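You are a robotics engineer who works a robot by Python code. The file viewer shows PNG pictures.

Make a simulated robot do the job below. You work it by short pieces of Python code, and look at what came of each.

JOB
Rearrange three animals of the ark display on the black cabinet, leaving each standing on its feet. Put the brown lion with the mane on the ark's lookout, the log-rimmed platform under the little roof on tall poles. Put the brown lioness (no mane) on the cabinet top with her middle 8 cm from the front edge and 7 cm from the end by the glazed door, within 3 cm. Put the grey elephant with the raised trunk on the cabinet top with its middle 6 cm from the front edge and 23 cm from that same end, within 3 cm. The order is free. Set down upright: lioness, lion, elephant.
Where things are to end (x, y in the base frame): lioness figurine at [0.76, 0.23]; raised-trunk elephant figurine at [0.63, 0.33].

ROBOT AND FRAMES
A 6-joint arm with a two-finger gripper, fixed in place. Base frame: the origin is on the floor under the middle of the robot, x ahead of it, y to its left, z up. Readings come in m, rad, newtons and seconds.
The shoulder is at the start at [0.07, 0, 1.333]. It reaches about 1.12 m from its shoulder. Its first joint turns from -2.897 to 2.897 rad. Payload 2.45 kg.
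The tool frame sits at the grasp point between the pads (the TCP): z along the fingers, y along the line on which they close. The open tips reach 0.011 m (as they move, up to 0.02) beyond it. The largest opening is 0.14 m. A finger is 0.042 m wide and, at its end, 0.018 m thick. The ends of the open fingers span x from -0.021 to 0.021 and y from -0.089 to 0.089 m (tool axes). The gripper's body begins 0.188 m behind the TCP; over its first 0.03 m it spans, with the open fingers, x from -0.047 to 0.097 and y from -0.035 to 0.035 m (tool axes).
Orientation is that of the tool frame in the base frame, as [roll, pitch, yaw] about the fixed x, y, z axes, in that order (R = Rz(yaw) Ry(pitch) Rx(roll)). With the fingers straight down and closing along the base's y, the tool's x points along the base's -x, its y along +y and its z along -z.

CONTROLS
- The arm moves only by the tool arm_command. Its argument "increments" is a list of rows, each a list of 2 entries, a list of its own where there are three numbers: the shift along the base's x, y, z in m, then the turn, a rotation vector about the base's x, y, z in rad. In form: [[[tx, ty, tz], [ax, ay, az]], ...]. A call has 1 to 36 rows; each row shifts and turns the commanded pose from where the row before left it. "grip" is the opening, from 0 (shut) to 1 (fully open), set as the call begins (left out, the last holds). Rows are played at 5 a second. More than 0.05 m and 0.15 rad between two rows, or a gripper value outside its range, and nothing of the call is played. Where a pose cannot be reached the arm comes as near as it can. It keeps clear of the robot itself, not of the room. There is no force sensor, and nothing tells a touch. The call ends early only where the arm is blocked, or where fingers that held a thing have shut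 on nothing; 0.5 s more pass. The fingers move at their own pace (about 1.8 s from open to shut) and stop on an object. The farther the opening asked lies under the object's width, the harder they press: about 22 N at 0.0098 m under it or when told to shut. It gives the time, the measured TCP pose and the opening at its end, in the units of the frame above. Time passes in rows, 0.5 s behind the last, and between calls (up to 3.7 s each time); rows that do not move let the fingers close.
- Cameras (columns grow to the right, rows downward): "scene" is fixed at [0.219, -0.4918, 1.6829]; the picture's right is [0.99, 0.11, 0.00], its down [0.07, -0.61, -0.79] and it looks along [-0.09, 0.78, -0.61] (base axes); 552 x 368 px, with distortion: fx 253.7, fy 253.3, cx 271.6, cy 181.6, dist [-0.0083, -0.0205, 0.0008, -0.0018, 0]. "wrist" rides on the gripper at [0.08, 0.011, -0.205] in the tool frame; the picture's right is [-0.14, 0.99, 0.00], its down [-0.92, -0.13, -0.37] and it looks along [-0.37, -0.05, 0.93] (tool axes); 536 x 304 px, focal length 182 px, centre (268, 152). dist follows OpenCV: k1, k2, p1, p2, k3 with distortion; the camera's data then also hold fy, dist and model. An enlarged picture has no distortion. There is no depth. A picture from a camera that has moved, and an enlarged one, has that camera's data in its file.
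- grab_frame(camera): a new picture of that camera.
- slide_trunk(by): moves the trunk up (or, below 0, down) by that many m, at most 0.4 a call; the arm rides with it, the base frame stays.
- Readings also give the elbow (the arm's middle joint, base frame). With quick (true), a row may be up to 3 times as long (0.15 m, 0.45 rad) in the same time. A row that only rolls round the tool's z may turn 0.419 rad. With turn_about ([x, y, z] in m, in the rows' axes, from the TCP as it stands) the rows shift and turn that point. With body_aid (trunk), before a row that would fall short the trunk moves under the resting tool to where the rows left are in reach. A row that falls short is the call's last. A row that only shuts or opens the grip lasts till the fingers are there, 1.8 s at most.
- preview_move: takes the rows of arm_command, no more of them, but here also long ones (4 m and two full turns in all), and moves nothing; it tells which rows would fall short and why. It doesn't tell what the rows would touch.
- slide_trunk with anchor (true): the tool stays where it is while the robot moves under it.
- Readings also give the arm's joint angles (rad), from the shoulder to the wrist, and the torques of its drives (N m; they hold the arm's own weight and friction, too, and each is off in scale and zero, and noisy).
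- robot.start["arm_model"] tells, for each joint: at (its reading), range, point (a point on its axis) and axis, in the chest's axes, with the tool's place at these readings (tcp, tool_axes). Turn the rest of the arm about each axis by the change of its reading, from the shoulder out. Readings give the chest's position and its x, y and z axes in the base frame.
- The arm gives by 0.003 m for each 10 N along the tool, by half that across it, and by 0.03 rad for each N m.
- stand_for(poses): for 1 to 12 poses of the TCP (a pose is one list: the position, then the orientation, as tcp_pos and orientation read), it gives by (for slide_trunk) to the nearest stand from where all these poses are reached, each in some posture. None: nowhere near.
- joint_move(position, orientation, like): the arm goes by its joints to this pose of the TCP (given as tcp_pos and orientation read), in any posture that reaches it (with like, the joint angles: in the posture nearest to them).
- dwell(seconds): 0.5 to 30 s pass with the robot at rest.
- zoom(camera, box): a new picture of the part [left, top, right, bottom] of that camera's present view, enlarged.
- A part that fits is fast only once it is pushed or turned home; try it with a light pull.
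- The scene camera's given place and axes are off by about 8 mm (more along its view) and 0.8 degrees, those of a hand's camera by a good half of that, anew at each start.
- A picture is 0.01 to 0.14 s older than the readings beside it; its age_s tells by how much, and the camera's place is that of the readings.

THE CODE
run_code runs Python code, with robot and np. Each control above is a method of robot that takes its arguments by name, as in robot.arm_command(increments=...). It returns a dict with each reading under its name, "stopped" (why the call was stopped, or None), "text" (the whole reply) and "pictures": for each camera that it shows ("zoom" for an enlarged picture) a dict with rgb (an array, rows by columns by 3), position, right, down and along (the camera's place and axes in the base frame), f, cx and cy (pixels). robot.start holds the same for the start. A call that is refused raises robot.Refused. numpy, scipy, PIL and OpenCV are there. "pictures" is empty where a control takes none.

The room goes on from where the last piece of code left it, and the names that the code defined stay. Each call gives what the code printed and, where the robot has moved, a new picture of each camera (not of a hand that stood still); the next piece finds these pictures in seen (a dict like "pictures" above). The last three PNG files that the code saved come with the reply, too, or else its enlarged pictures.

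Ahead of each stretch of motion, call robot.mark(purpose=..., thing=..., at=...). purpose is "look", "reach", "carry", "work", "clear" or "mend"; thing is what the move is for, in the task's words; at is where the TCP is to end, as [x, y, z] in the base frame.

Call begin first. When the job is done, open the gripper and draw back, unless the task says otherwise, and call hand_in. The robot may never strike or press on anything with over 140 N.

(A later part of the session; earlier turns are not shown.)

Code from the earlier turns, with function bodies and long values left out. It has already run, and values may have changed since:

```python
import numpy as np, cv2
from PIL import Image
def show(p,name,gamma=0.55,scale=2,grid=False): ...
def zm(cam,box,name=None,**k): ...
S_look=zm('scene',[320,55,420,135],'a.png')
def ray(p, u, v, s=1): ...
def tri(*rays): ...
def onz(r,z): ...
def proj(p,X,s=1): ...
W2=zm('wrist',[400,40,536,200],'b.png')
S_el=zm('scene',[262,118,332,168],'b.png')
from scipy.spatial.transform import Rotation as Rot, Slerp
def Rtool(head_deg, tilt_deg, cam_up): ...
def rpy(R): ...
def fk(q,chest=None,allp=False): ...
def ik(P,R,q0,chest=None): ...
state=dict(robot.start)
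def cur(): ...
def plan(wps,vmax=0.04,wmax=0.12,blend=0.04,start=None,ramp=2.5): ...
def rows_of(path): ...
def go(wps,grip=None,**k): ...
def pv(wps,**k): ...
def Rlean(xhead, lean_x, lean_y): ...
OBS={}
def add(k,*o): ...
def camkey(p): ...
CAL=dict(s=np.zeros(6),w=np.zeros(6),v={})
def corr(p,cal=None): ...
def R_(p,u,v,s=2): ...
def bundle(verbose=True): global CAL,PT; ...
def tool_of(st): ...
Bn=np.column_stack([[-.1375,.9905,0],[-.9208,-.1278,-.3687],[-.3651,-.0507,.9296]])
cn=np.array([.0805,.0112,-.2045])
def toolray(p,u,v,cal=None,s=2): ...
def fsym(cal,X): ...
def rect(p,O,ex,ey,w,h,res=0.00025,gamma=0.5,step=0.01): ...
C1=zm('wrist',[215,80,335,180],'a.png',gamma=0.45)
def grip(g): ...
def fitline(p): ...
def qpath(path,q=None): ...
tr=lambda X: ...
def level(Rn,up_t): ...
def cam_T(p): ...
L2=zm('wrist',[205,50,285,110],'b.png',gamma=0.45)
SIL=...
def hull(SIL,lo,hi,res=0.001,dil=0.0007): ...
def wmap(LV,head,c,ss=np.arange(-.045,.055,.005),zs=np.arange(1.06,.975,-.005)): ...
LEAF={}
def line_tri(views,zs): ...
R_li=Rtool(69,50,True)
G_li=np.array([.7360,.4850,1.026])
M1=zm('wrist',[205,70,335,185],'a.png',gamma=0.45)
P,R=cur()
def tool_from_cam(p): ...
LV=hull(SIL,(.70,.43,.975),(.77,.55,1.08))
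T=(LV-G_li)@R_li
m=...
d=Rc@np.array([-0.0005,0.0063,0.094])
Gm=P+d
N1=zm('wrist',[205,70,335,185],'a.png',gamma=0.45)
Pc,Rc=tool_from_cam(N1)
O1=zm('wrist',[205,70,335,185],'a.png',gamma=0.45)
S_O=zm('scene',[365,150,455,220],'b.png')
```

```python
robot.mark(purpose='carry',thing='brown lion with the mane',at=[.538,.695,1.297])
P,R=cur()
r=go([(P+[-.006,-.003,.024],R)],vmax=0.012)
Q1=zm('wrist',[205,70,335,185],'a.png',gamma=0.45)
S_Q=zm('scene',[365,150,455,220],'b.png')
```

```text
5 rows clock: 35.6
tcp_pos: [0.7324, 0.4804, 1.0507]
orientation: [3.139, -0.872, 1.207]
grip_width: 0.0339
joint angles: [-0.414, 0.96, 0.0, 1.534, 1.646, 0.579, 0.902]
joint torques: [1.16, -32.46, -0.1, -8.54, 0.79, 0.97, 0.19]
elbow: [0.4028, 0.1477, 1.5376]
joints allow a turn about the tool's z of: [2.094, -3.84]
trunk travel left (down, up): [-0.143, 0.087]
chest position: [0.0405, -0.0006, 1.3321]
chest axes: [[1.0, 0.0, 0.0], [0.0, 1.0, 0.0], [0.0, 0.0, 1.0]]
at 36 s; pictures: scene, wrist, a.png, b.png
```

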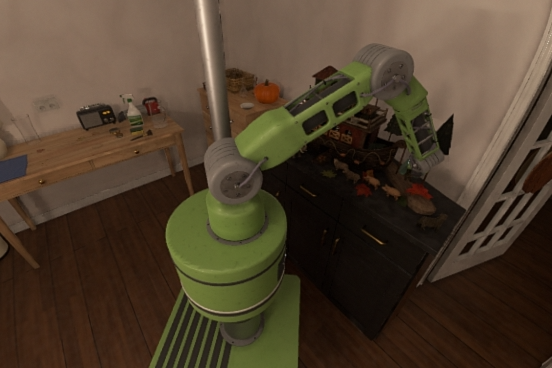

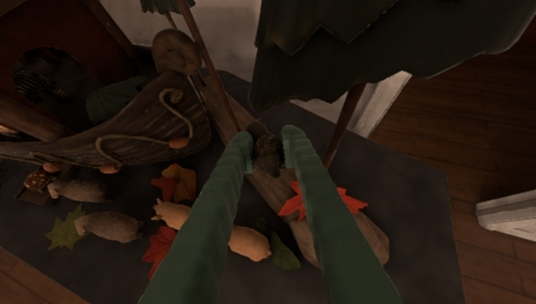

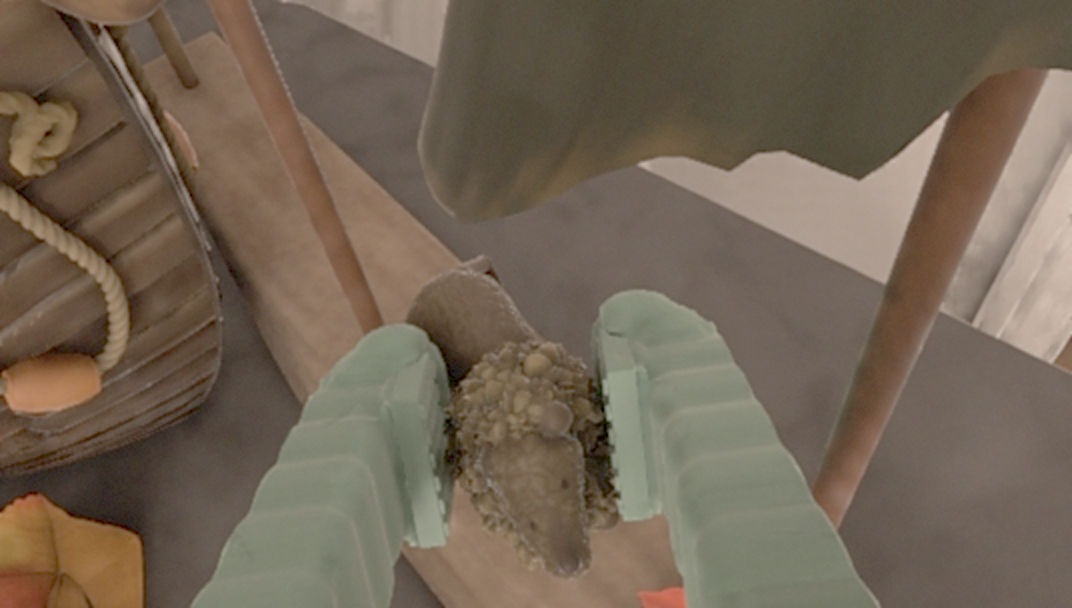

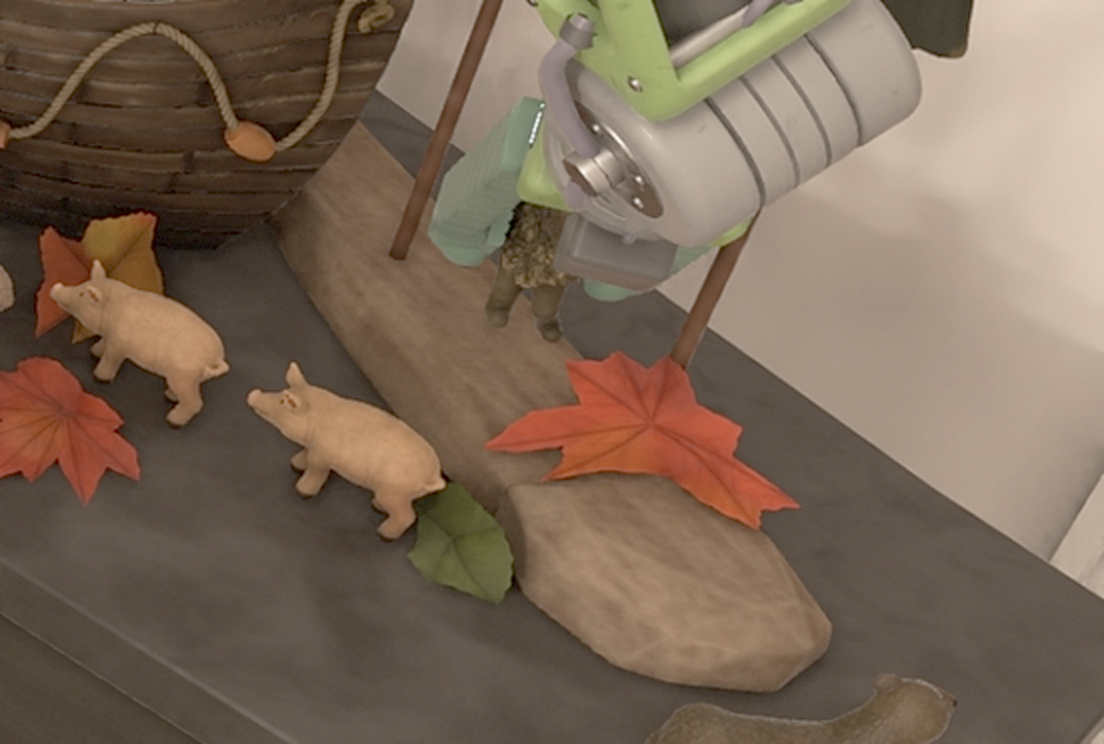

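```python
P,R=cur();R_g=R.copy()
def yawed(deg): return Rot.from_euler('z',deg,degrees=True).as_matrix()@R_g
wps=[([.69,.452,1.082],R_g,0.022),([.63,.44,1.20],yawed(12),0.036),([.58,.485,1.335],yawed(26),0.036),([.553,.60,1.352],yawed(33),0.03)]
_=pv(wps)
r=go(wps)
stR=dict(state)
R1=zm('wrist',[175,30,355,185],'a.png',gamma=0.5)
S_R=zm('scene',[320,55,420,135],'b.png')
```

```text
every row is in reach
18 rows clock: 39.6
tcp_pos: [0.5529, 0.601, 1.3515]
orientation: [-3.137, -0.873, 1.781]
grip_width: 0.0339
joint angles: [-0.593, 0.611, 0.0, 1.311, 0.955, 1.063, 1.527]
joint torques: [1.79, -29.29, 0.41, -10.49, 1.45, -0.08, 0.27]
elbow: [0.2942, 0.1524, 1.6517]
joints allow a turn about the tool's z of: [1.396, -4.538]
trunk travel left (down, up): [-0.143, 0.087]
chest position: [0.0408, -0.0003, 1.3321]
chest axes: [[1.0, 0.0, -0.0003], [0.0, 1.0, -0.0002], [0.0003, 0.0002, 1.0]]
at 40 s; pictures: scene, wrist, a.png, b.png
```

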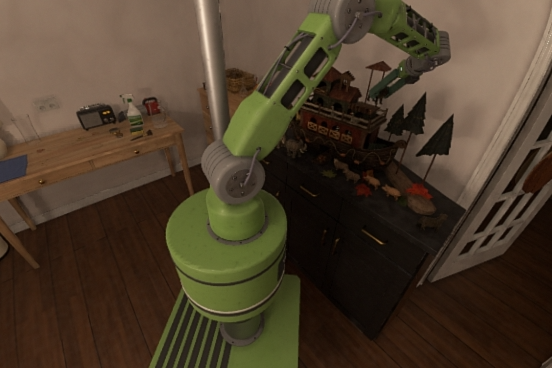

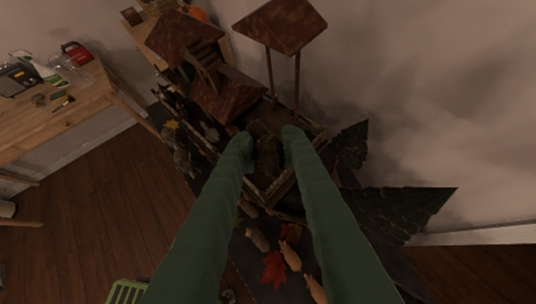

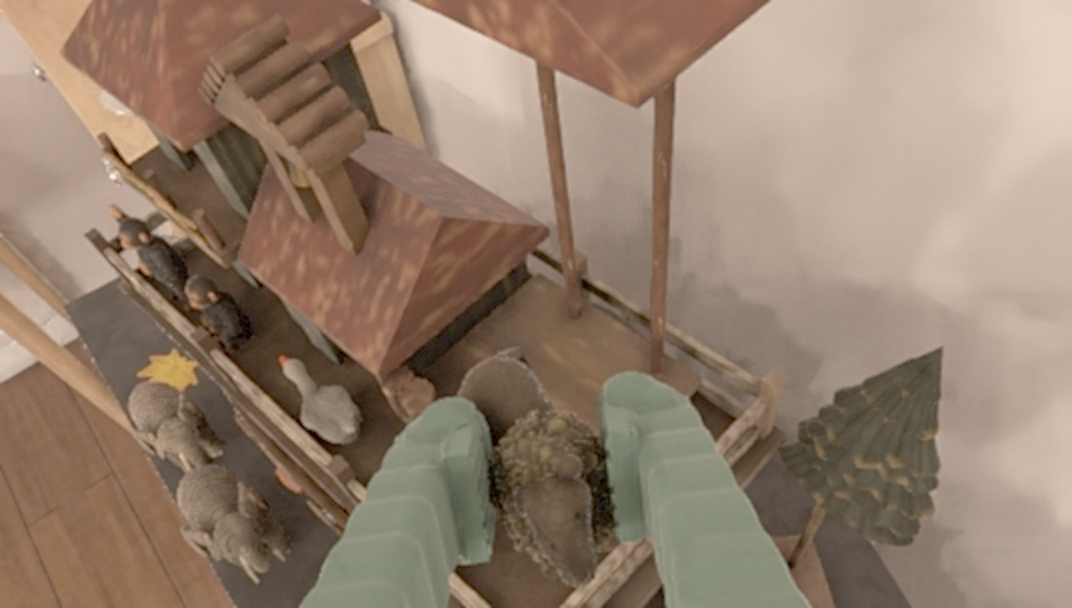

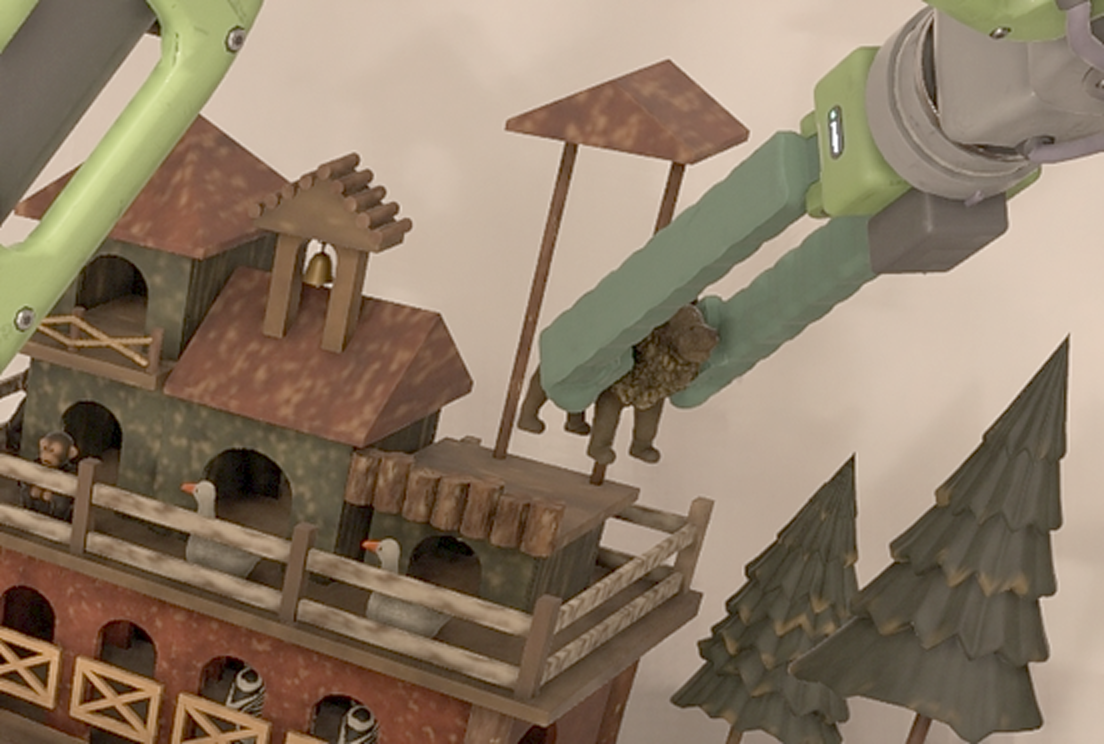

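```python
R2z=zm('wrist',[220,0,340,70],'a.png',gamma=0.5)
R3=zm('wrist',[140,115,215,190],'b.png',gamma=0.45)
add('pole_r',(R1,657,372));add('pole_l',(S_look,500,457),(R1,575,315));add('platcorner',(R1,702,381));add('post',(R1,775,381));add('tree1top',(R1,943,346));add('beak',(R1,283,360))
add('roof_fr',(S_look,690,163),(R1,636,106));add('hroof_fr',(S_look,360,444),(R1,382,373));add('hroof_br',(S_look,472,383),(R1,549,229));add('hroof_ridge',(S_look,440,313),(R1,443,215));add('hroof_fl',(S_look,166,390),(R1,239,258))
add('plat_bl',(S_look,447,438),(R1,535,274))
bundle(False)
for k in ('corner','tree2base','lion_rr','pole_r','pole_l','platcorner','plat_bl','post','roof_fr','hroof_fr','hroof_br','hroof_ridge'): print(k,PT[k],np.round(np.array(tri(*[R_(*o) for o in OBS[k]])[1])*1000,1))
PcO,RcO=tool_from_cam(O1);PcR,RcR=tool_from_cam(R1);print(PcO,PcR)
def to_tool(r,P,R): return R.T@(r[0]-P),R.T@r[1]
FEET={}
for k,a,b in [('FR',(489,359),(602,456)),('FL',(542,373),(647,454)),('RR',(456,298),(533,425))]:
    X,e=tri(to_tool(R_(S_O,*a),PcO,RcO),to_tool(R_(S_R,*b),PcR,RcR));FEET[k]=X;print(k,X,e,RcO@X+PcO,RcR@X+PcR)
print('RL',onz(R_(S_R,578,428),(RcR@FEET['FL']+PcR)[2]))
print('log1',tri(R_(S_look,366,456),R_(R1,398,378)),'logend',tri(R_(S_look,548,506),R_(W2,948,214)))
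```

```text
scene [ 0.0019 -0.0004 -0.0071  0.0103  0.0043  0.0012] wrist [ 0.002   0.0034  0.0095 -0.0021 -0.0055  0.0062] cost 144.69385882960927
corner [0.7502 0.123  0.9465] [0.1 0.2 0.1]
tree2base [0.7129 0.5589 0.9786] [0.8 0.2 0.2 0.6 0.3]
lion_rr [0.728  0.5256 0.9799] [0.2 0.2]
pole_r [0.5814 0.709  1.2514] [0.3 0.6 0.5]
pole_l [0.5384 0.7428 1.2507] [0.1 0.1]
platcorner [0.6026 0.7059 1.2483] [0.8 0.3 0.7]
plat_bl [0.5147 0.7696 1.251 ] [0.9 0.9]
post [0.6372 0.7117 1.2431] [0.2 0.6 0.8]
roof_fr [0.5748 0.6707 1.4157] [0.3 0.3]
hroof_fr [0.4546 0.6868 1.2737] [0.6 0.6]
hroof_br [0.5238 0.7746 1.2784] [0.4 0.4]
hroof_ridge [0.4898 0.73   1.3274] [0.1 0.1]
[0.7373 0.4836 1.0257] [0.5526 0.5995 1.3507]
FR [-0.0376 -0.0064  0.0277] [0.0007944637161552124, 0.0007805736731817408] [0.7303 0.4831 0.9791] [0.5469 0.5954 1.3041]
FL [-0.0378  0.0147  0.0265] [0.0008096181767535303, 0.0007946378149373333] [0.7497 0.4746 0.9797] [0.5678 0.5989 1.3046]
RR [-0.0113 -0.0236  0.0567] [0.0006911159270321392, 0.0006774498061342932] [0.7282 0.5258 0.9806] [0.5218 0.63   1.3056]
RL [0.5434 0.6332 1.3046]
log1 (array([0.4594, 0.6896, 1.2665]), [0.0007844370925763265, 0.0007844370925763661]) logend (array([0.5384, 0.6322, 1.2663]), [0.0001630733350894623, 0.00016307333508954359])
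at 40 s; pictures: a.png, b.png
```

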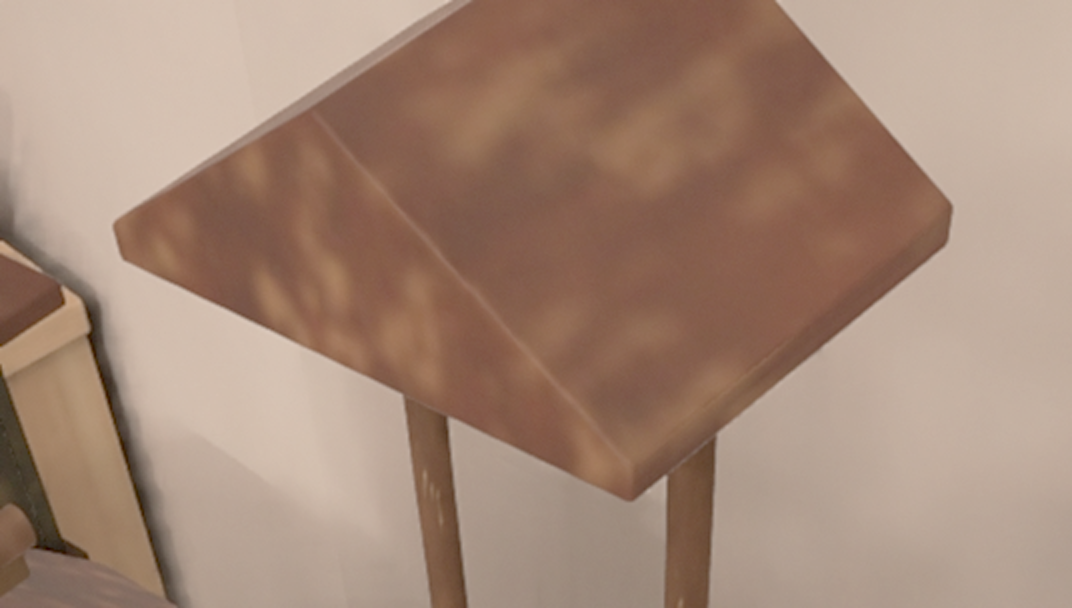

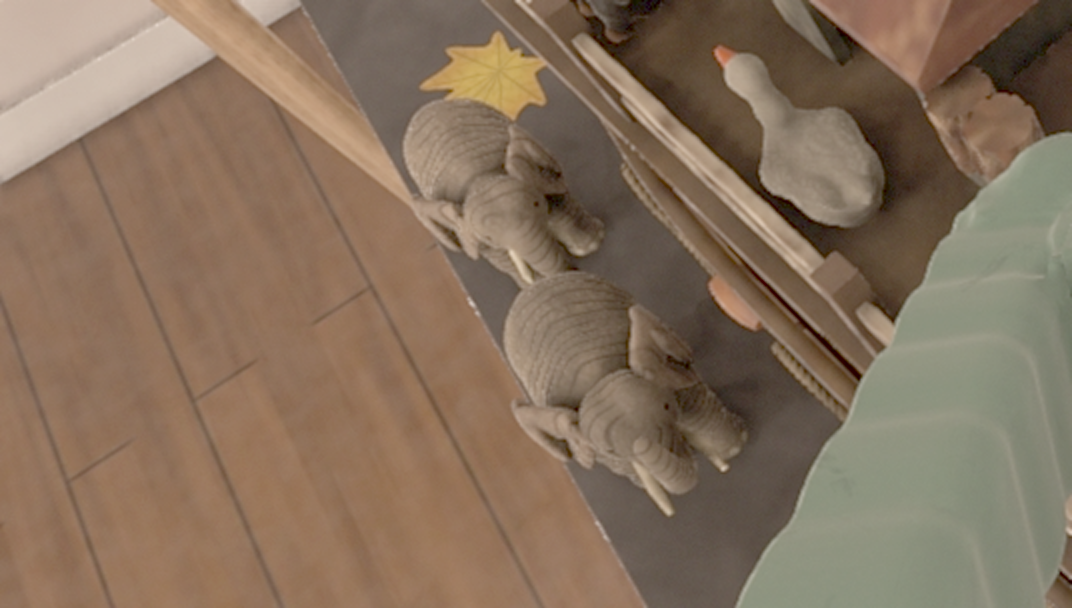

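```python
OBS['beak']=OBS['beak'][:2];bundle(False)
for k in ('corner','tree2base','lion_rr','pole_r','pole_l','platcorner','plat_bl','roof_fr','hroof_fr','hroof_br','hroof_ridge'): print(k,PT[k],np.round(np.array(tri(*[R_(*o) for o in OBS[k]])[1])*1000,1))
PcO,RcO=tool_from_cam(O1);PcR,RcR=tool_from_cam(R1);print(PcO,PcR)
for k,a,b in [('FR',(489,359),(602,456)),('FL',(542,373),(647,454)),('RR',(456,298),(533,425))]:
    X,e=tri(to_tool(R_(S_O,*a),PcO,RcO),to_tool(R_(S_R,*b),PcR,RcR));FEET[k]=X;print(k,X,e,RcO@X+PcO,RcR@X+PcR)
FEET['RL']=RcR.T@(onz(R_(S_R,578,428),(RcR@FEET['RR']+PcR)[2])-PcR)
ea=PT['plat_bl']-PT['platcorner'];ea[2]=0;ea/=np.linalg.norm(ea);eb=np.array([-ea[1],ea[0],0]);print(ea,eb,np.degrees(np.arctan2(ea[1],ea[0])))
pl=lambda X:np.array([(X-PT['platcorner'])@ea,(X-PT['platcorner'])@eb,X[2]])
for k in ('pole_r','pole_l','plat_bl','roof_fr','hroof_fr','hroof_br','hroof_ridge'): print(k,pl(PT[k]))
print('log1',pl(tri(R_(S_look,366,456),R_(R1,398,378))[0]),'logend',pl(tri(R_(S_look,548,506),R_(W2,948,214))[0]))
print('log inner',[pl(onz(R_(R3,*uv),1.267)) for uv in [(985,70),(1030,100),(1042,130)]])
LVt=(LV-PcO)@RcO
for ya in (33,40,45):
    Rn=Rot.from_euler('z',ya,degrees=True).as_matrix()@RcO
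    W=LVt@Rn.T
    print(ya,{k:np.round([(Rn@v)@ea,(Rn@v)@eb],3) for k,v in FEET.items()},(W@ea).min(),(W@ea).max(),(W@eb).min(),(W@eb).max())
    print(ik(np.array([.548,.69,1.31]),yawed(ya),state['joint angles']),ik(np.array([.548,.69,1.345]),yawed(ya),state['joint angles']))
```

```text
scene [ 0.002   0.0002 -0.0065  0.0103  0.0045  0.0005] wrist [ 0.002   0.0032  0.0098 -0.0025 -0.0055  0.0062] cost 36.430974805923
corner [0.7503 0.1231 0.9465] [0.2 0.1 0.1]
tree2base [0.713  0.5589 0.9784] [0.8 0.3 0.2 0.5 0.3]
lion_rr [0.728  0.5256 0.9798] [0.2 0.2]
pole_r [0.5814 0.7093 1.2509] [0.3 0.5 0.4]
pole_l [0.5384 0.7433 1.2502] [0.3 0.3]
platcorner [0.6026 0.7063 1.2477] [0.8 0.4 0.6]
plat_bl [0.5147 0.7702 1.2504] [1.1 1.1]
roof_fr [0.5748 0.6715 1.4152] [0.2 0.2]
hroof_fr [0.4545 0.6873 1.2732] [0.4 0.4]
hroof_br [0.5237 0.7752 1.2778] [0.2 0.2]
hroof_ridge [0.4896 0.7306 1.3269] [0.1 0.1]
[0.7373 0.4836 1.0257] [0.5525 0.5996 1.3507]
FR [-0.0377 -0.0063  0.0284] [0.0006643419999059502, 0.0006476657673214479] [0.7306 0.4835 0.9785] [0.5468 0.5959 1.3036]
FL [-0.0379  0.0149  0.0272] [0.000684015760391614, 0.0006662171365558965] [0.75   0.475  0.9791] [0.5677 0.5994 1.3042]
RR [-0.0114 -0.0234  0.0575] [0.0005557846723522477, 0.0005386981186911859] [0.7285 0.5262 0.98  ] [0.5218 0.6306 1.3051]
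[-0.8093  0.5874  0.    ] [-0.5874 -0.8093  0.    ] 144.02812008798207
pole_r [0.0189 0.0101 1.2509]
pole_l [0.0737 0.0078 1.2502]
plat_bl [ 0.1087 -0.      1.2504]
roof_fr [0.0021 0.0445 1.4152]
hroof_fr [0.1086 0.1024 1.2732]
hroof_br [ 0.1043 -0.0094  1.2778]
hroof_ridge [0.1057 0.0467 1.3269]
log1 [0.1064 0.0974 1.266 ] logend [0.0086 0.0975 1.2658]
log inner [array([0.1046, 0.0898, 1.267 ]), array([0.0898, 0.089 , 1.267 ]), array([0.0815, 0.0929, 1.267 ])]
33 {'FR': array([0.002, 0.006]), 'FL': array([-0.013, -0.009]), 'RR': array([ 0.043, -0.007]), 'RL': array([ 0.026, -0.019])} -0.038253668570261565 0.06175371231791442 -0.03850785122502075 0.02817148692961101
(array([-0.7065,  0.77  ,  0.    ,  1.1323,  0.942 ,  0.9826,  1.6182]), np.float64(3.126979605591003e-14)) (array([-0.7065,  0.7499,  0.    ,  1.0767,  0.9038,  1.0282,  1.6896]), np.float64(7.189319102091497e-14))
40 {'FR': array([0.002, 0.007]), 'FL': array([-0.011, -0.01 ]), 'RR': array([ 0.044, -0.002]), 'RL': array([ 0.028, -0.016])} -0.04097265829516179 0.0642799655571845 -0.03135094289133158 0.02490289111921764
(array([-0.689 ,  0.855 ,  0.    ,  0.9735,  0.9133,  1.1338,  1.5939]), np.float64(6.137507365275429e-12)) (array([-0.689 ,  0.8408,  0.    ,  0.9089,  0.8863,  1.1828,  1.6613]), np.float64(2.363990750634508e-11))
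45 {'FR': array([0.001, 0.007]), 'FL': array([-0.01 , -0.011]), 'RR': array([0.044, 0.002]), 'RL': array([ 0.03 , -0.013])} -0.04254283826856573 0.06549937365028397 -0.025946206665139044 0.023414078120592936
(array([-0.6801,  0.9299,  0.    ,  0.8304,  0.8938,  1.2496,  1.589 ]), np.float64(9.088475770988577e-10)) (array([-0.6801,  0.9234,  0.    ,  0.7521,  0.8739,  1.3034,  1.6575]), np.float64(5.991768985473482e-09))
at 40 s; pictures: none, as the robot has not moved
```

```python
T_li=PT['platcorner']+0.037*ea+0.066*eb;T_li[2]=1.250+(PcO[2]-0.976)
P,R=cur();off=P-PcR;print(T_li,off)
robot.mark(purpose='carry',thing='brown lion with the mane',at=T_li.tolist())
r=go([(T_li+off+[0,0,.04],yawed(30),0.022),(T_li+off+[0,0,.011],None,0.012)])
stS=dict(state)
S1=zm('wrist',[185,60,345,200],'a.png',gamma=0.5)
S_S=zm('scene',[340,80,400,125],'b.png')
PcS,RcS=tool_from_cam(S1);print(PcS,pl(PcS))
print({k:pl(RcS@v+PcS) for k,v in FEET.items()})
```

```text
[0.5339 0.6747 1.2997] [0.0004 0.0014 0.0008]
9 rows clock: 41.8
tcp_pos: [0.5341, 0.6755, 1.3104]
orientation: [3.135, -0.869, 1.731]
grip_width: 0.0339
joint angles: [-0.712, 0.684, 0.0, 1.286, 0.977, 0.897, 1.588]
joint torques: [0.94, -29.1, 0.26, -11.76, 1.18, -0.03, 0.27]
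elbow: [0.2922, 0.1925, 1.6295]
joints allow a turn about the tool's z of: [1.396, -4.538]
trunk travel left (down, up): [-0.143, 0.087]
chest position: [0.0406, -0.0006, 1.3321]
chest axes: [[1.0, 0.0, 0.0], [0.0, 1.0, 0.0], [0.0, 0.0, 1.0]]
[0.5341 0.6736 1.3099] [0.0362 0.0667 1.3099]
{'FR': array([0.0386, 0.0729, 1.2628]), 'FL': array([0.0229, 0.0587, 1.2635]), 'RR': array([0.0785, 0.0573, 1.264 ]), 'RL': array([0.061 , 0.0461, 1.2641])}
at 42 s; pictures: scene, wrist, a.png, b.png
```

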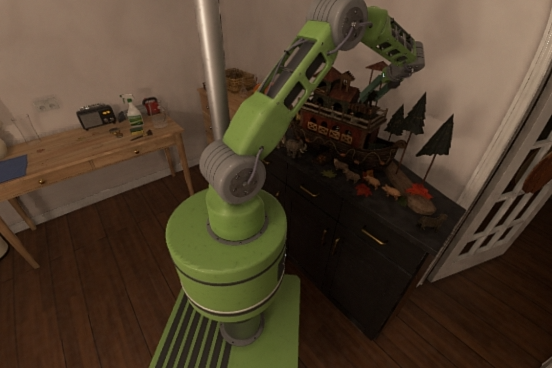

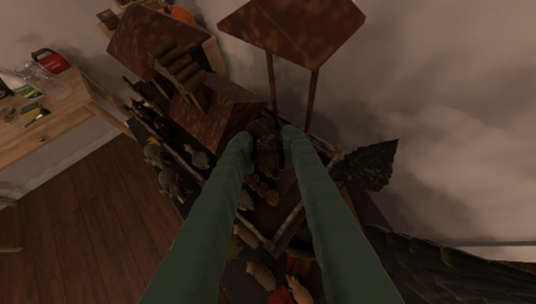

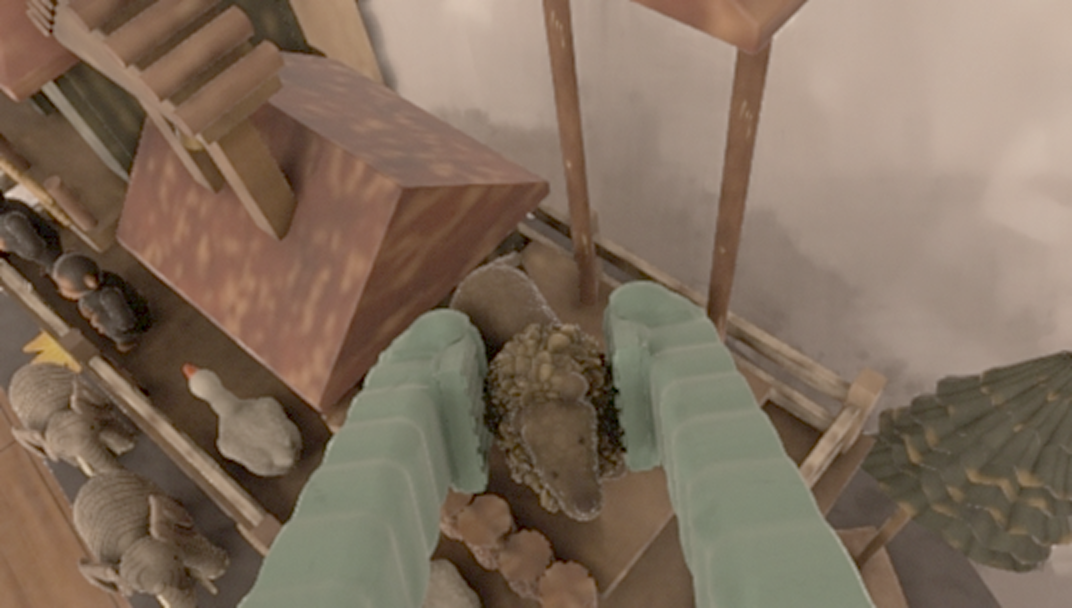

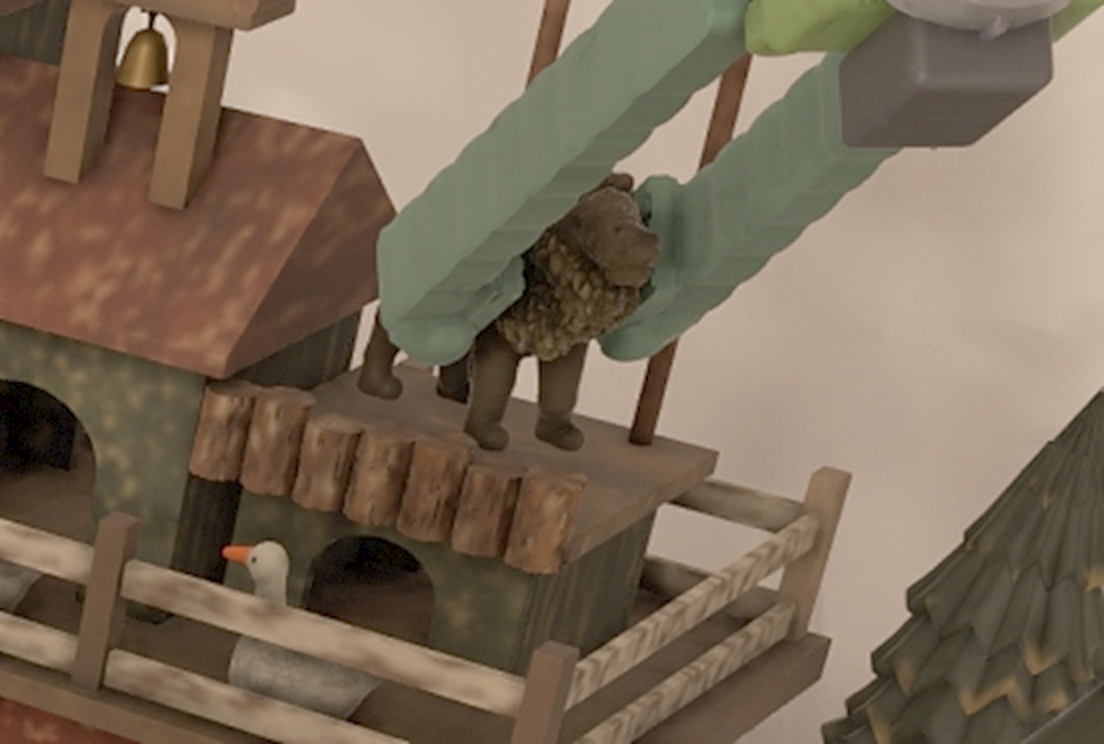

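```python
P,R=cur()
r=go([(P-[0,0,.0118],R)],vmax=0.005)
stT=dict(state)
T1=zm('wrist',[185,60,345,200],'a.png',gamma=0.5)
S_T=zm('scene',[340,80,400,125],'b.png')
PcT,RcT=tool_from_cam(T1);print(PcT,pl(PcT))
```

```text
5 rows clock: 42.9
tcp_pos: [0.5341, 0.6741, 1.2997]
orientation: [3.135, -0.869, 1.731]
grip_width: 0.0339
joint angles: [-0.712, 0.693, 0.0, 1.3, 0.993, 0.885, 1.564]
joint torques: [1.01, -30.45, 0.14, -10.82, 1.12, -0.15, 0.29]
elbow: [0.2958, 0.1926, 1.6258]
joints allow a turn about the tool's z of: [1.396, -4.538]
trunk travel left (down, up): [-0.143, 0.087]
chest position: [0.0406, -0.0006, 1.3321]
chest axes: [[1.0, 0.0, -0.0001], [0.0, 1.0, 0.0], [0.0001, 0.0, 1.0]]
[0.5348 0.6755 1.3002] [0.0367 0.0647 1.3002]
at 43 s; pictures: scene, wrist, a.png, b.png
```

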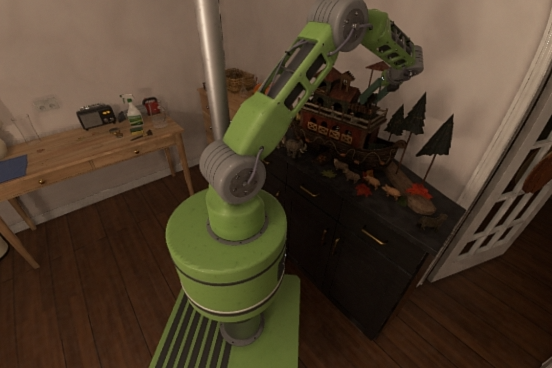

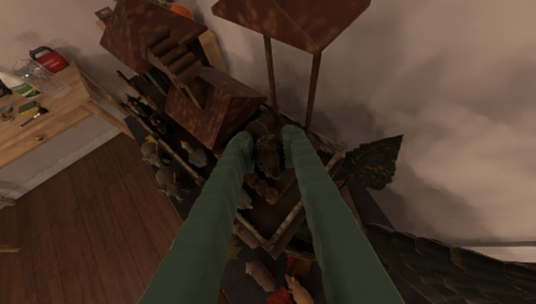

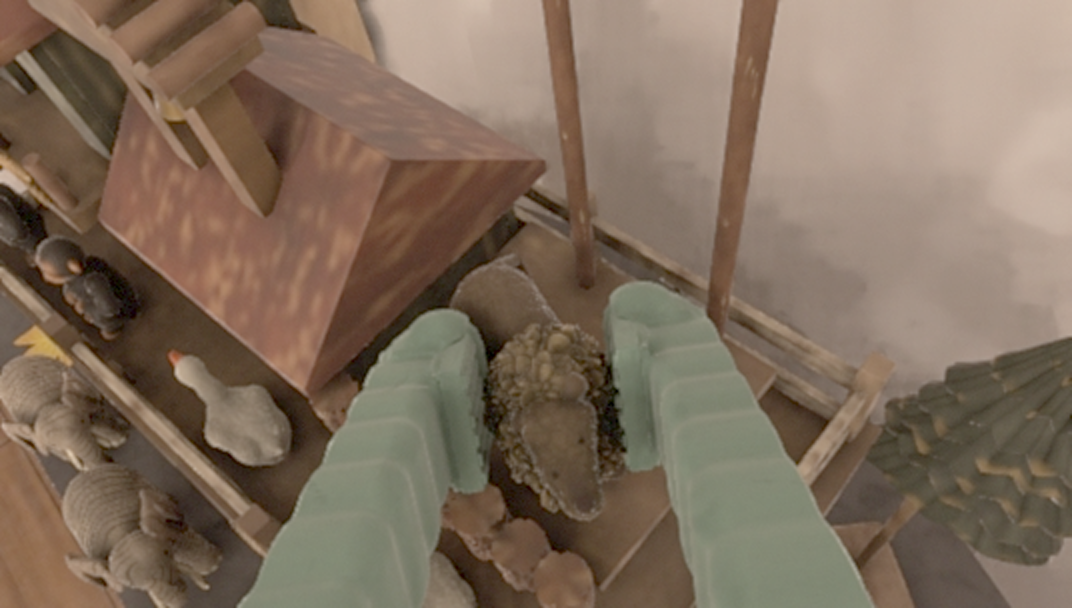

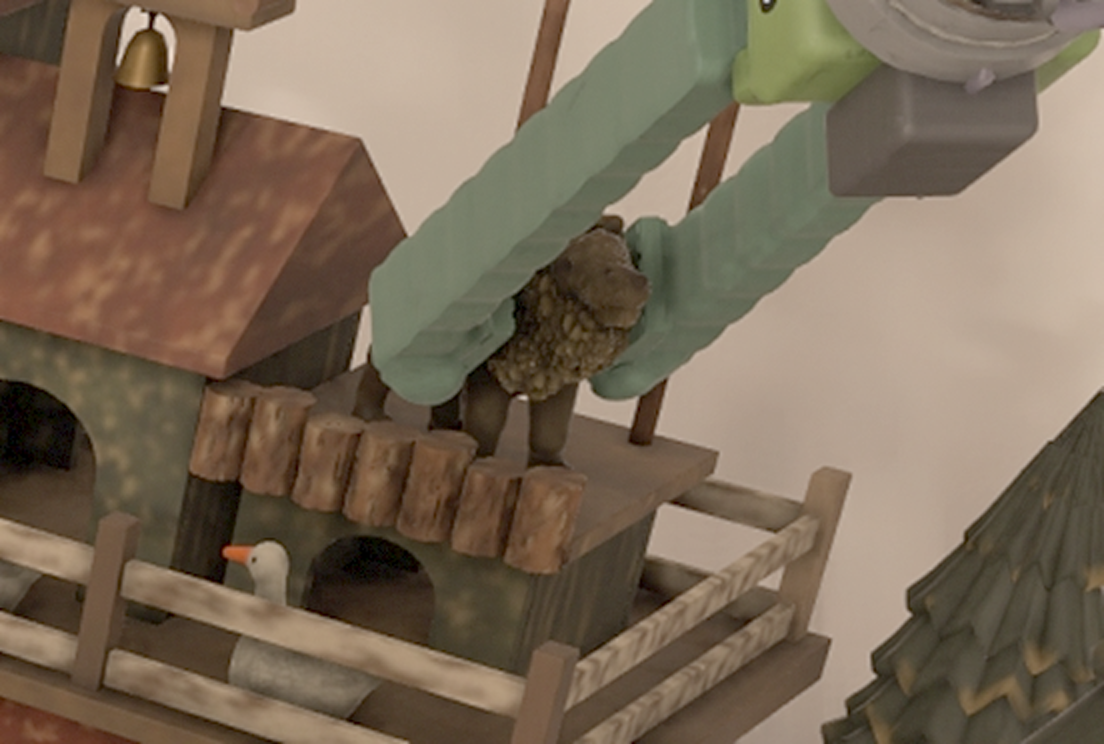

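```python
OBS['platcorner']=[(S_T,718,452),(T1,777,371),(S1,774,382),(R1,702,381)]
add('plat_bl',(T1,527,222),(S1,532,240));add('pole_l',(T1,586,281),(S1,588,298));add('hroof_ridge',(T1,393,160),(S1,403,187),(S_T,359,138));add('hroof_fr',(T1,308,393),(S1,322,408),(S_T,226,374))
bundle(False)
for k in ('pole_r','pole_l','platcorner','plat_bl','hroof_fr','hroof_ridge'): print(k,PT[k],np.round(np.array(tri(*[R_(*o) for o in OBS[k]])[1])*1000,1))
PcO,RcO=tool_from_cam(O1);PcS,RcS=tool_from_cam(S1);PcT,RcT=tool_from_cam(T1);print(PcO,PcS,PcT)
X=RcS@FEET['FL']+PcS
Image.fromarray(np.hstack([rect(p,[X[0],X[1],1.25],[.96,-.28,0],[0,0,1],.04,.06,res=.0002) for p in (S_S,S_T)])).save('a.png')
# right edge of the platform
o,d1=R_(T1,668,510);_,d2=R_(T1,602,588);n=np.cross(d1,d2)
for uv in [(590,528),(650,492)]:
    o2,d=R_(S_T,*uv);print(o2+d*((o-o2)@n)/(d@n))
```

```text
scene [ 0.0022 -0.0001 -0.0067  0.0102  0.0042  0.0008] wrist [ 0.002   0.0033  0.0098 -0.0021 -0.0053  0.0064] cost 42.3008006996227
pole_r [0.5817 0.7101 1.2505] [0.3 0.4 0.4]
pole_l [0.5385 0.7448 1.2498] [0.5 0.2 0.6 0.3]
platcorner [0.6036 0.709  1.2485] [0.4 0.4 1.  1.7]
plat_bl [0.5149 0.7726 1.2498] [1.4 1.  0.8 0.1]
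hroof_fr [0.4555 0.6858 1.274 ] [1.4 0.9 0.3 0.6 1.3]
hroof_ridge [0.4901 0.7313 1.3264] [0.3 0.5 0.7 0.7 0.4]
[0.7373 0.4836 1.0257] [0.534  0.674  1.3102] [0.5346 0.6746 1.2997]
[0.553  0.6394 1.2511]
[0.5749 0.6674 1.2515]
at 43 s; pictures: a.png
```

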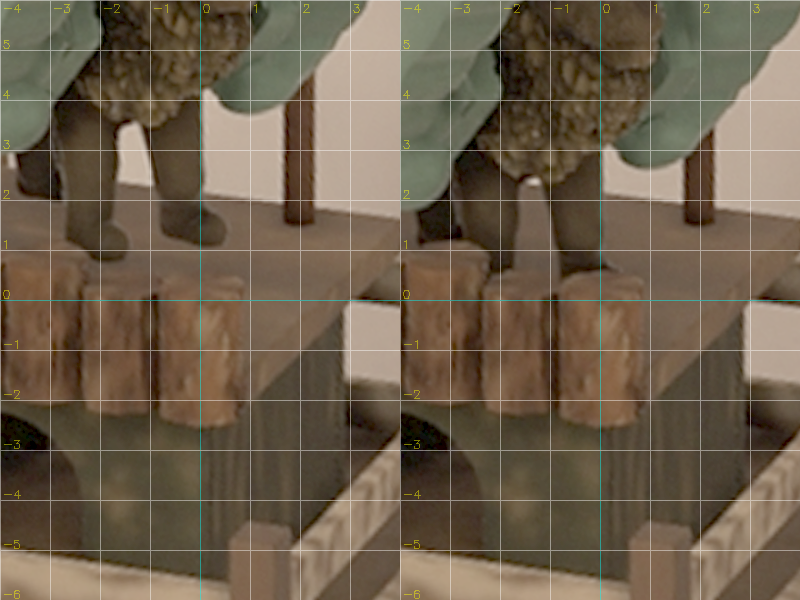

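```python
r=robot.arm_command(increments=[[[0,0,-0.0013],[0,0,0]]]);state.update(r);print(r['tcp_pos'],r['joint torques'])
P,R=cur()
robot.mark(purpose='clear',thing='brown lion with the mane',at=(P-0.1*R[:,2]).tolist())
r=grip(0.050/0.14)
stU=dict(state)
U1=zm('wrist',[185,60,345,200],'a.png',gamma=0.5)
S_U=zm('scene',[340,80,400,125],'b.png')
U2=zm('wrist',[125,130,205,210],'c.png',gamma=0.45)
```

```text
[0.5343, 0.6746, 1.298] [1.35, -30.05, -0.15, -10.71, 0.86, -0.16, 0.27]
clock: 44.1
tcp_pos: [0.5344, 0.6744, 1.2979]
orientation: [3.138, -0.872, 1.733]
grip_width: 0.0504
joint angles: [-0.71, 0.693, 0.0, 1.306, 1.0, 0.883, 1.555]
joint torques: [1.2, -29.56, 0.11, -10.02, 0.91, -0.1, 0.26]
elbow: [0.2961, 0.1933, 1.625]
joints allow a turn about the tool's z of: [1.396, -4.538]
trunk travel left (down, up): [-0.143, 0.087]
chest position: [0.0405, -0.0006, 1.3321]
chest axes: [[1.0, 0.0, 0.0], [0.0, 1.0, 0.0], [0.0, 0.0, 1.0]]
at 44 s; pictures: scene, wrist, a.png, b.png, c.png
```

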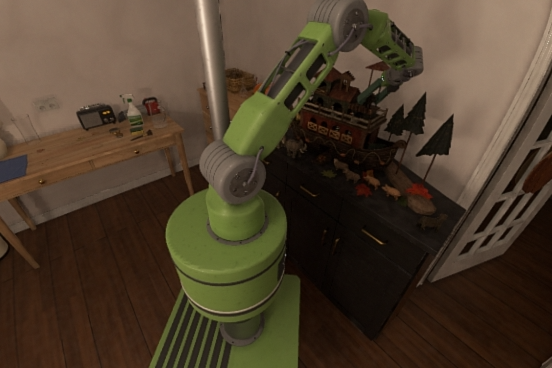

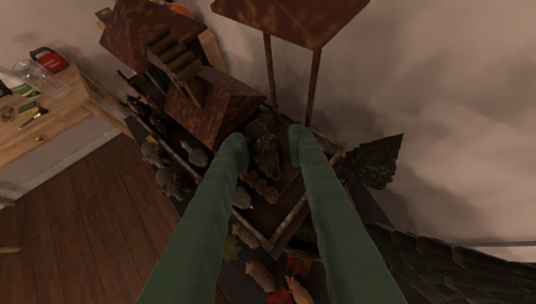

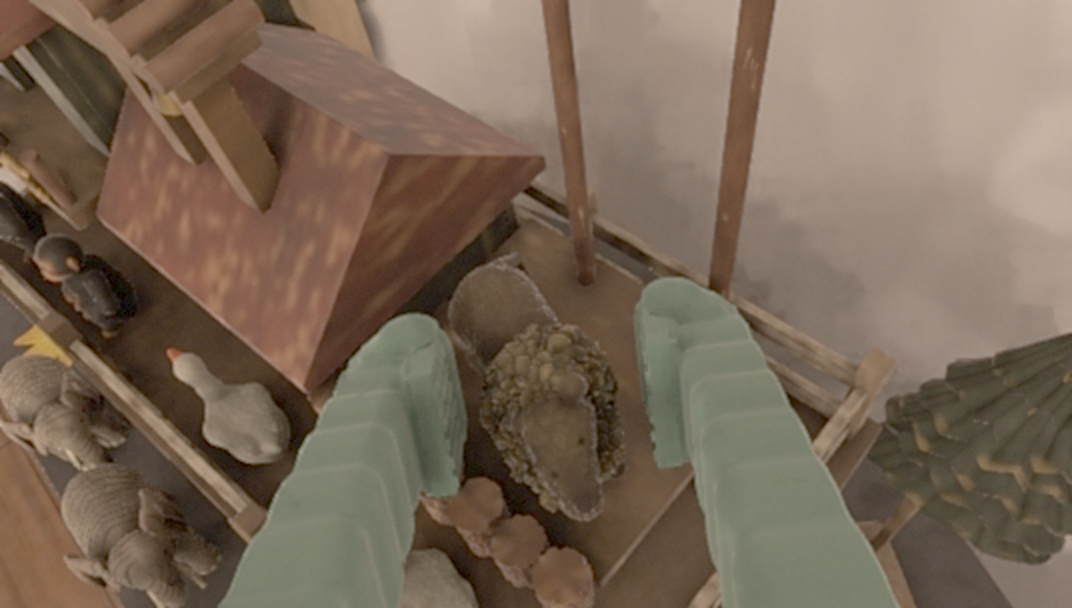

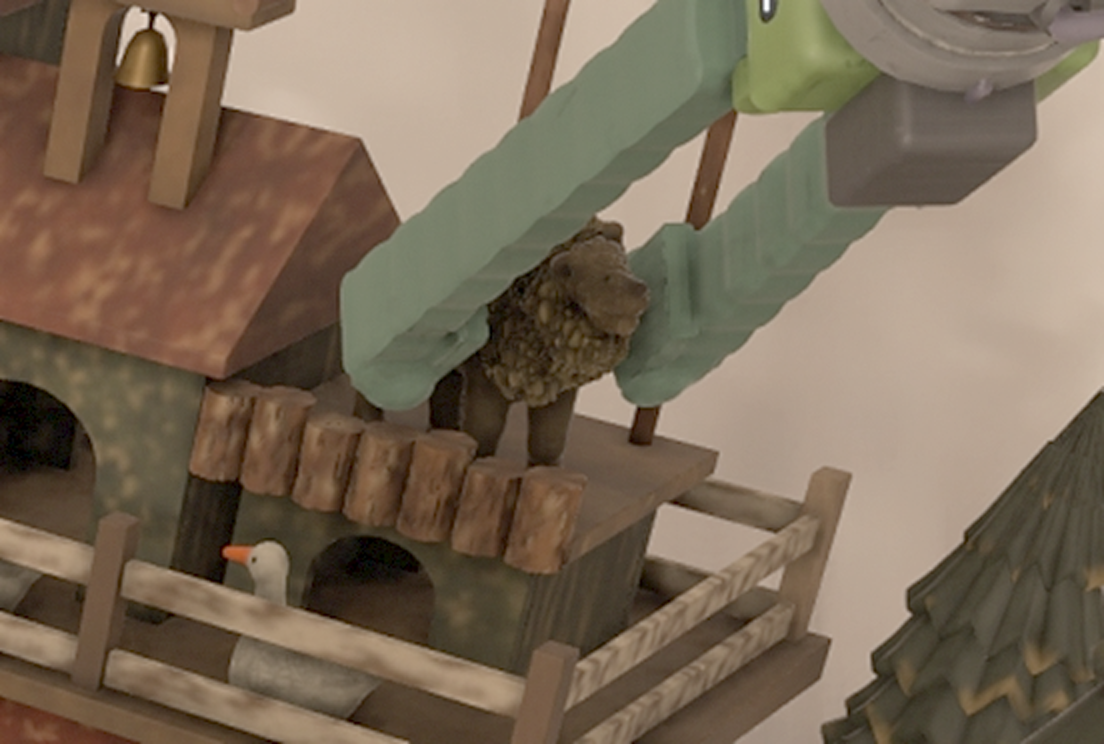

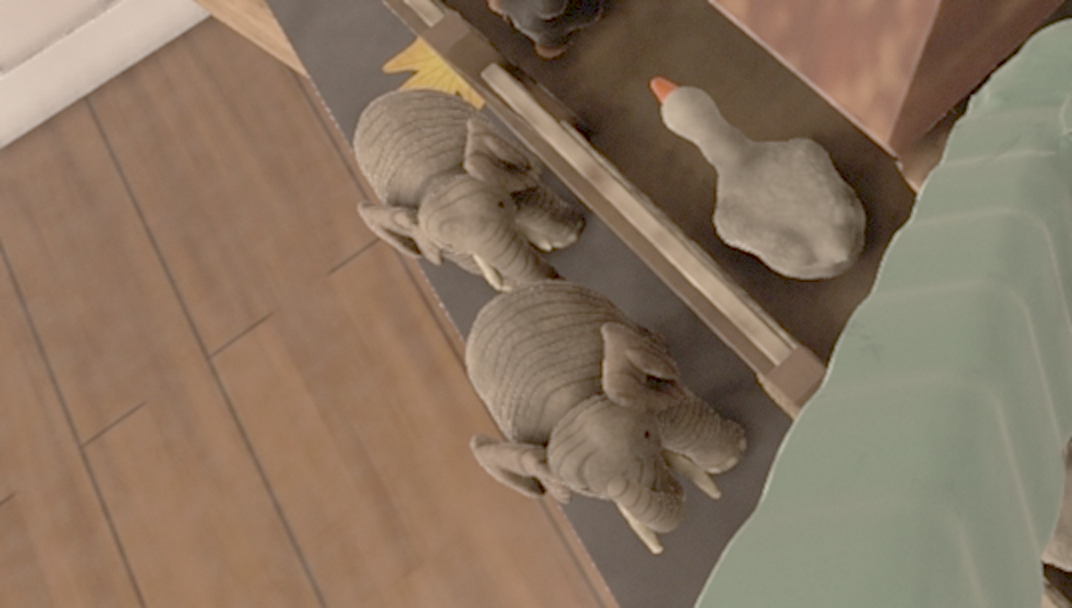

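```python
add('e_tuskR',(S_el,646,513),(R3,671,513),(U2,659,550));add('e_tuskL',(S_el,696,487),(R3,726,468),(U2,717,495));add('e_trunk',(S_el,676,385),(R3,641,446),(U2,618,487))
add('yleaf',(S_el,37,297),(R3,418,88),(U2,382,70))
bundle(False)
for k in ('e_tuskR','e_tuskL','e_trunk','yleaf','bead4','deckcorner','post_f'): print(k,PT[k],pl(PT[k]),np.round(np.array(tri(*[R_(*o) for o in OBS[k]])[1])*1000,1))
ZT=0.947
print([onz(R_(S_el,*uv),ZT) for uv in [(437,548),(503,582),(585,565)]])
ESIL=[(S_el,[(392,400),(400,365),(425,330),(455,317),(490,321),(530,340),(575,350),(590,358),(590,330),(608,314),(630,325),(643,355),(652,400),(658,440),(667,425),(664,388),(677,380),(692,395),(700,430),(695,470),(698,490),(670,485),(648,490),(648,516),(615,505),(612,520),(616,565),(590,578),(556,568),(556,505),(535,560),(533,585),(505,596),(474,582),(478,545),(488,500),(465,495),(468,545),(440,561),(410,550),(410,490),(398,450)]),
(R3,[(504,345),(512,305),(540,278),(575,270),(615,283),(640,305),(675,330),(695,360),(698,380),(725,405),(747,430),(740,455),(728,470),(700,455),(697,482),(678,494),(673,515),(660,510),(632,478),(600,468),(588,469),(545,450),(517,425),(511,403),(528,398),(512,375)]),
(U2,[(466,360),(476,322),(505,293),(550,279),(590,288),(630,322),(665,342),(682,385),(720,410),(747,435),(740,462),(712,474),(721,495),(708,497),(682,476),(683,515),(668,532),(662,553),(650,550),(615,500),(570,503),(535,497),(490,475),(472,452),(476,436),(503,438),(478,400)])]
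EV=hull(ESIL,(.15,.62,.947),(.30,.78,1.07),res=.0015);print(len(EV),EV.mean(0),EV.min(0),EV.max(0))
print('body',tri(R_(S_el,470,410),R_(R3,578,345),R_(U2,552,362)),'head',tri(R_(S_el,610,405),R_(R3,628,415),R_(U2,602,445)))
print('other trunk',tri(R_(S_el,358,380),R_(R3,531,283),R_(U2,502,288)))
Image.fromarray(np.hstack([rect(p,[.215,.70,1.01],[1,0,0],[0,1,0],.1,.1,res=.0004) for p in (S_el,R3,U2)])).save('a.png')
```

```text
scene [ 0.0014  0.0001 -0.0054  0.0099  0.0054 -0.0001] wrist [ 0.0021  0.0032  0.0099 -0.0024 -0.0059  0.0065] cost 43.663639948948415
e_tuskR [0.262  0.6662 1.0031] [0.2513 0.2356 1.0031] [0.1 0.  0.1]
e_tuskL [0.2793 0.6867 1.0033] [0.2493 0.2089 1.0033] [0.2 0.2 0.4]
e_trunk [0.269  0.6776 1.0481] [0.2523 0.2223 1.0481] [0.6 0.3 0.4]
yleaf [0.0098 0.9045 0.9496] [0.5953 0.1909 0.9496] [0.1 0.1 0.2]
bead4 [0.2803 0.7464 1.034 ] [0.2836 0.16   1.034 ] [0.1 0.1]
deckcorner [0.5403 0.5567 1.1884] [-0.0383  0.1607  1.1884] [1.5 1.5]
post_f [0.532  0.5745 1.2423] [-0.0211  0.1512  1.2423] [0.4 0.4]
[array([0.187 , 0.7268, 0.947 ]), array([0.2128, 0.7054, 0.947 ]), array([0.2429, 0.721 , 0.947 ])]
164696 [0.2179 0.7197 0.9993] [0.165  0.6605 0.947 ] [0.2805 0.779  1.07  ]
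body (array([0.1955, 0.7366, 1.0023]), [0.0012198848090748415, 0.0009648036527923792, 0.0004672013440766706]) head (array([0.2464, 0.6967, 1.029 ]), [0.0004546158815462796, 0.00025871607136186247, 0.0006798292016511442])
other trunk (array([0.1527, 0.7717, 0.9915]), [0.0004099560181065732, 0.0002444479941701726, 0.00036048532501581007])
at 44 s; pictures: a.png
```

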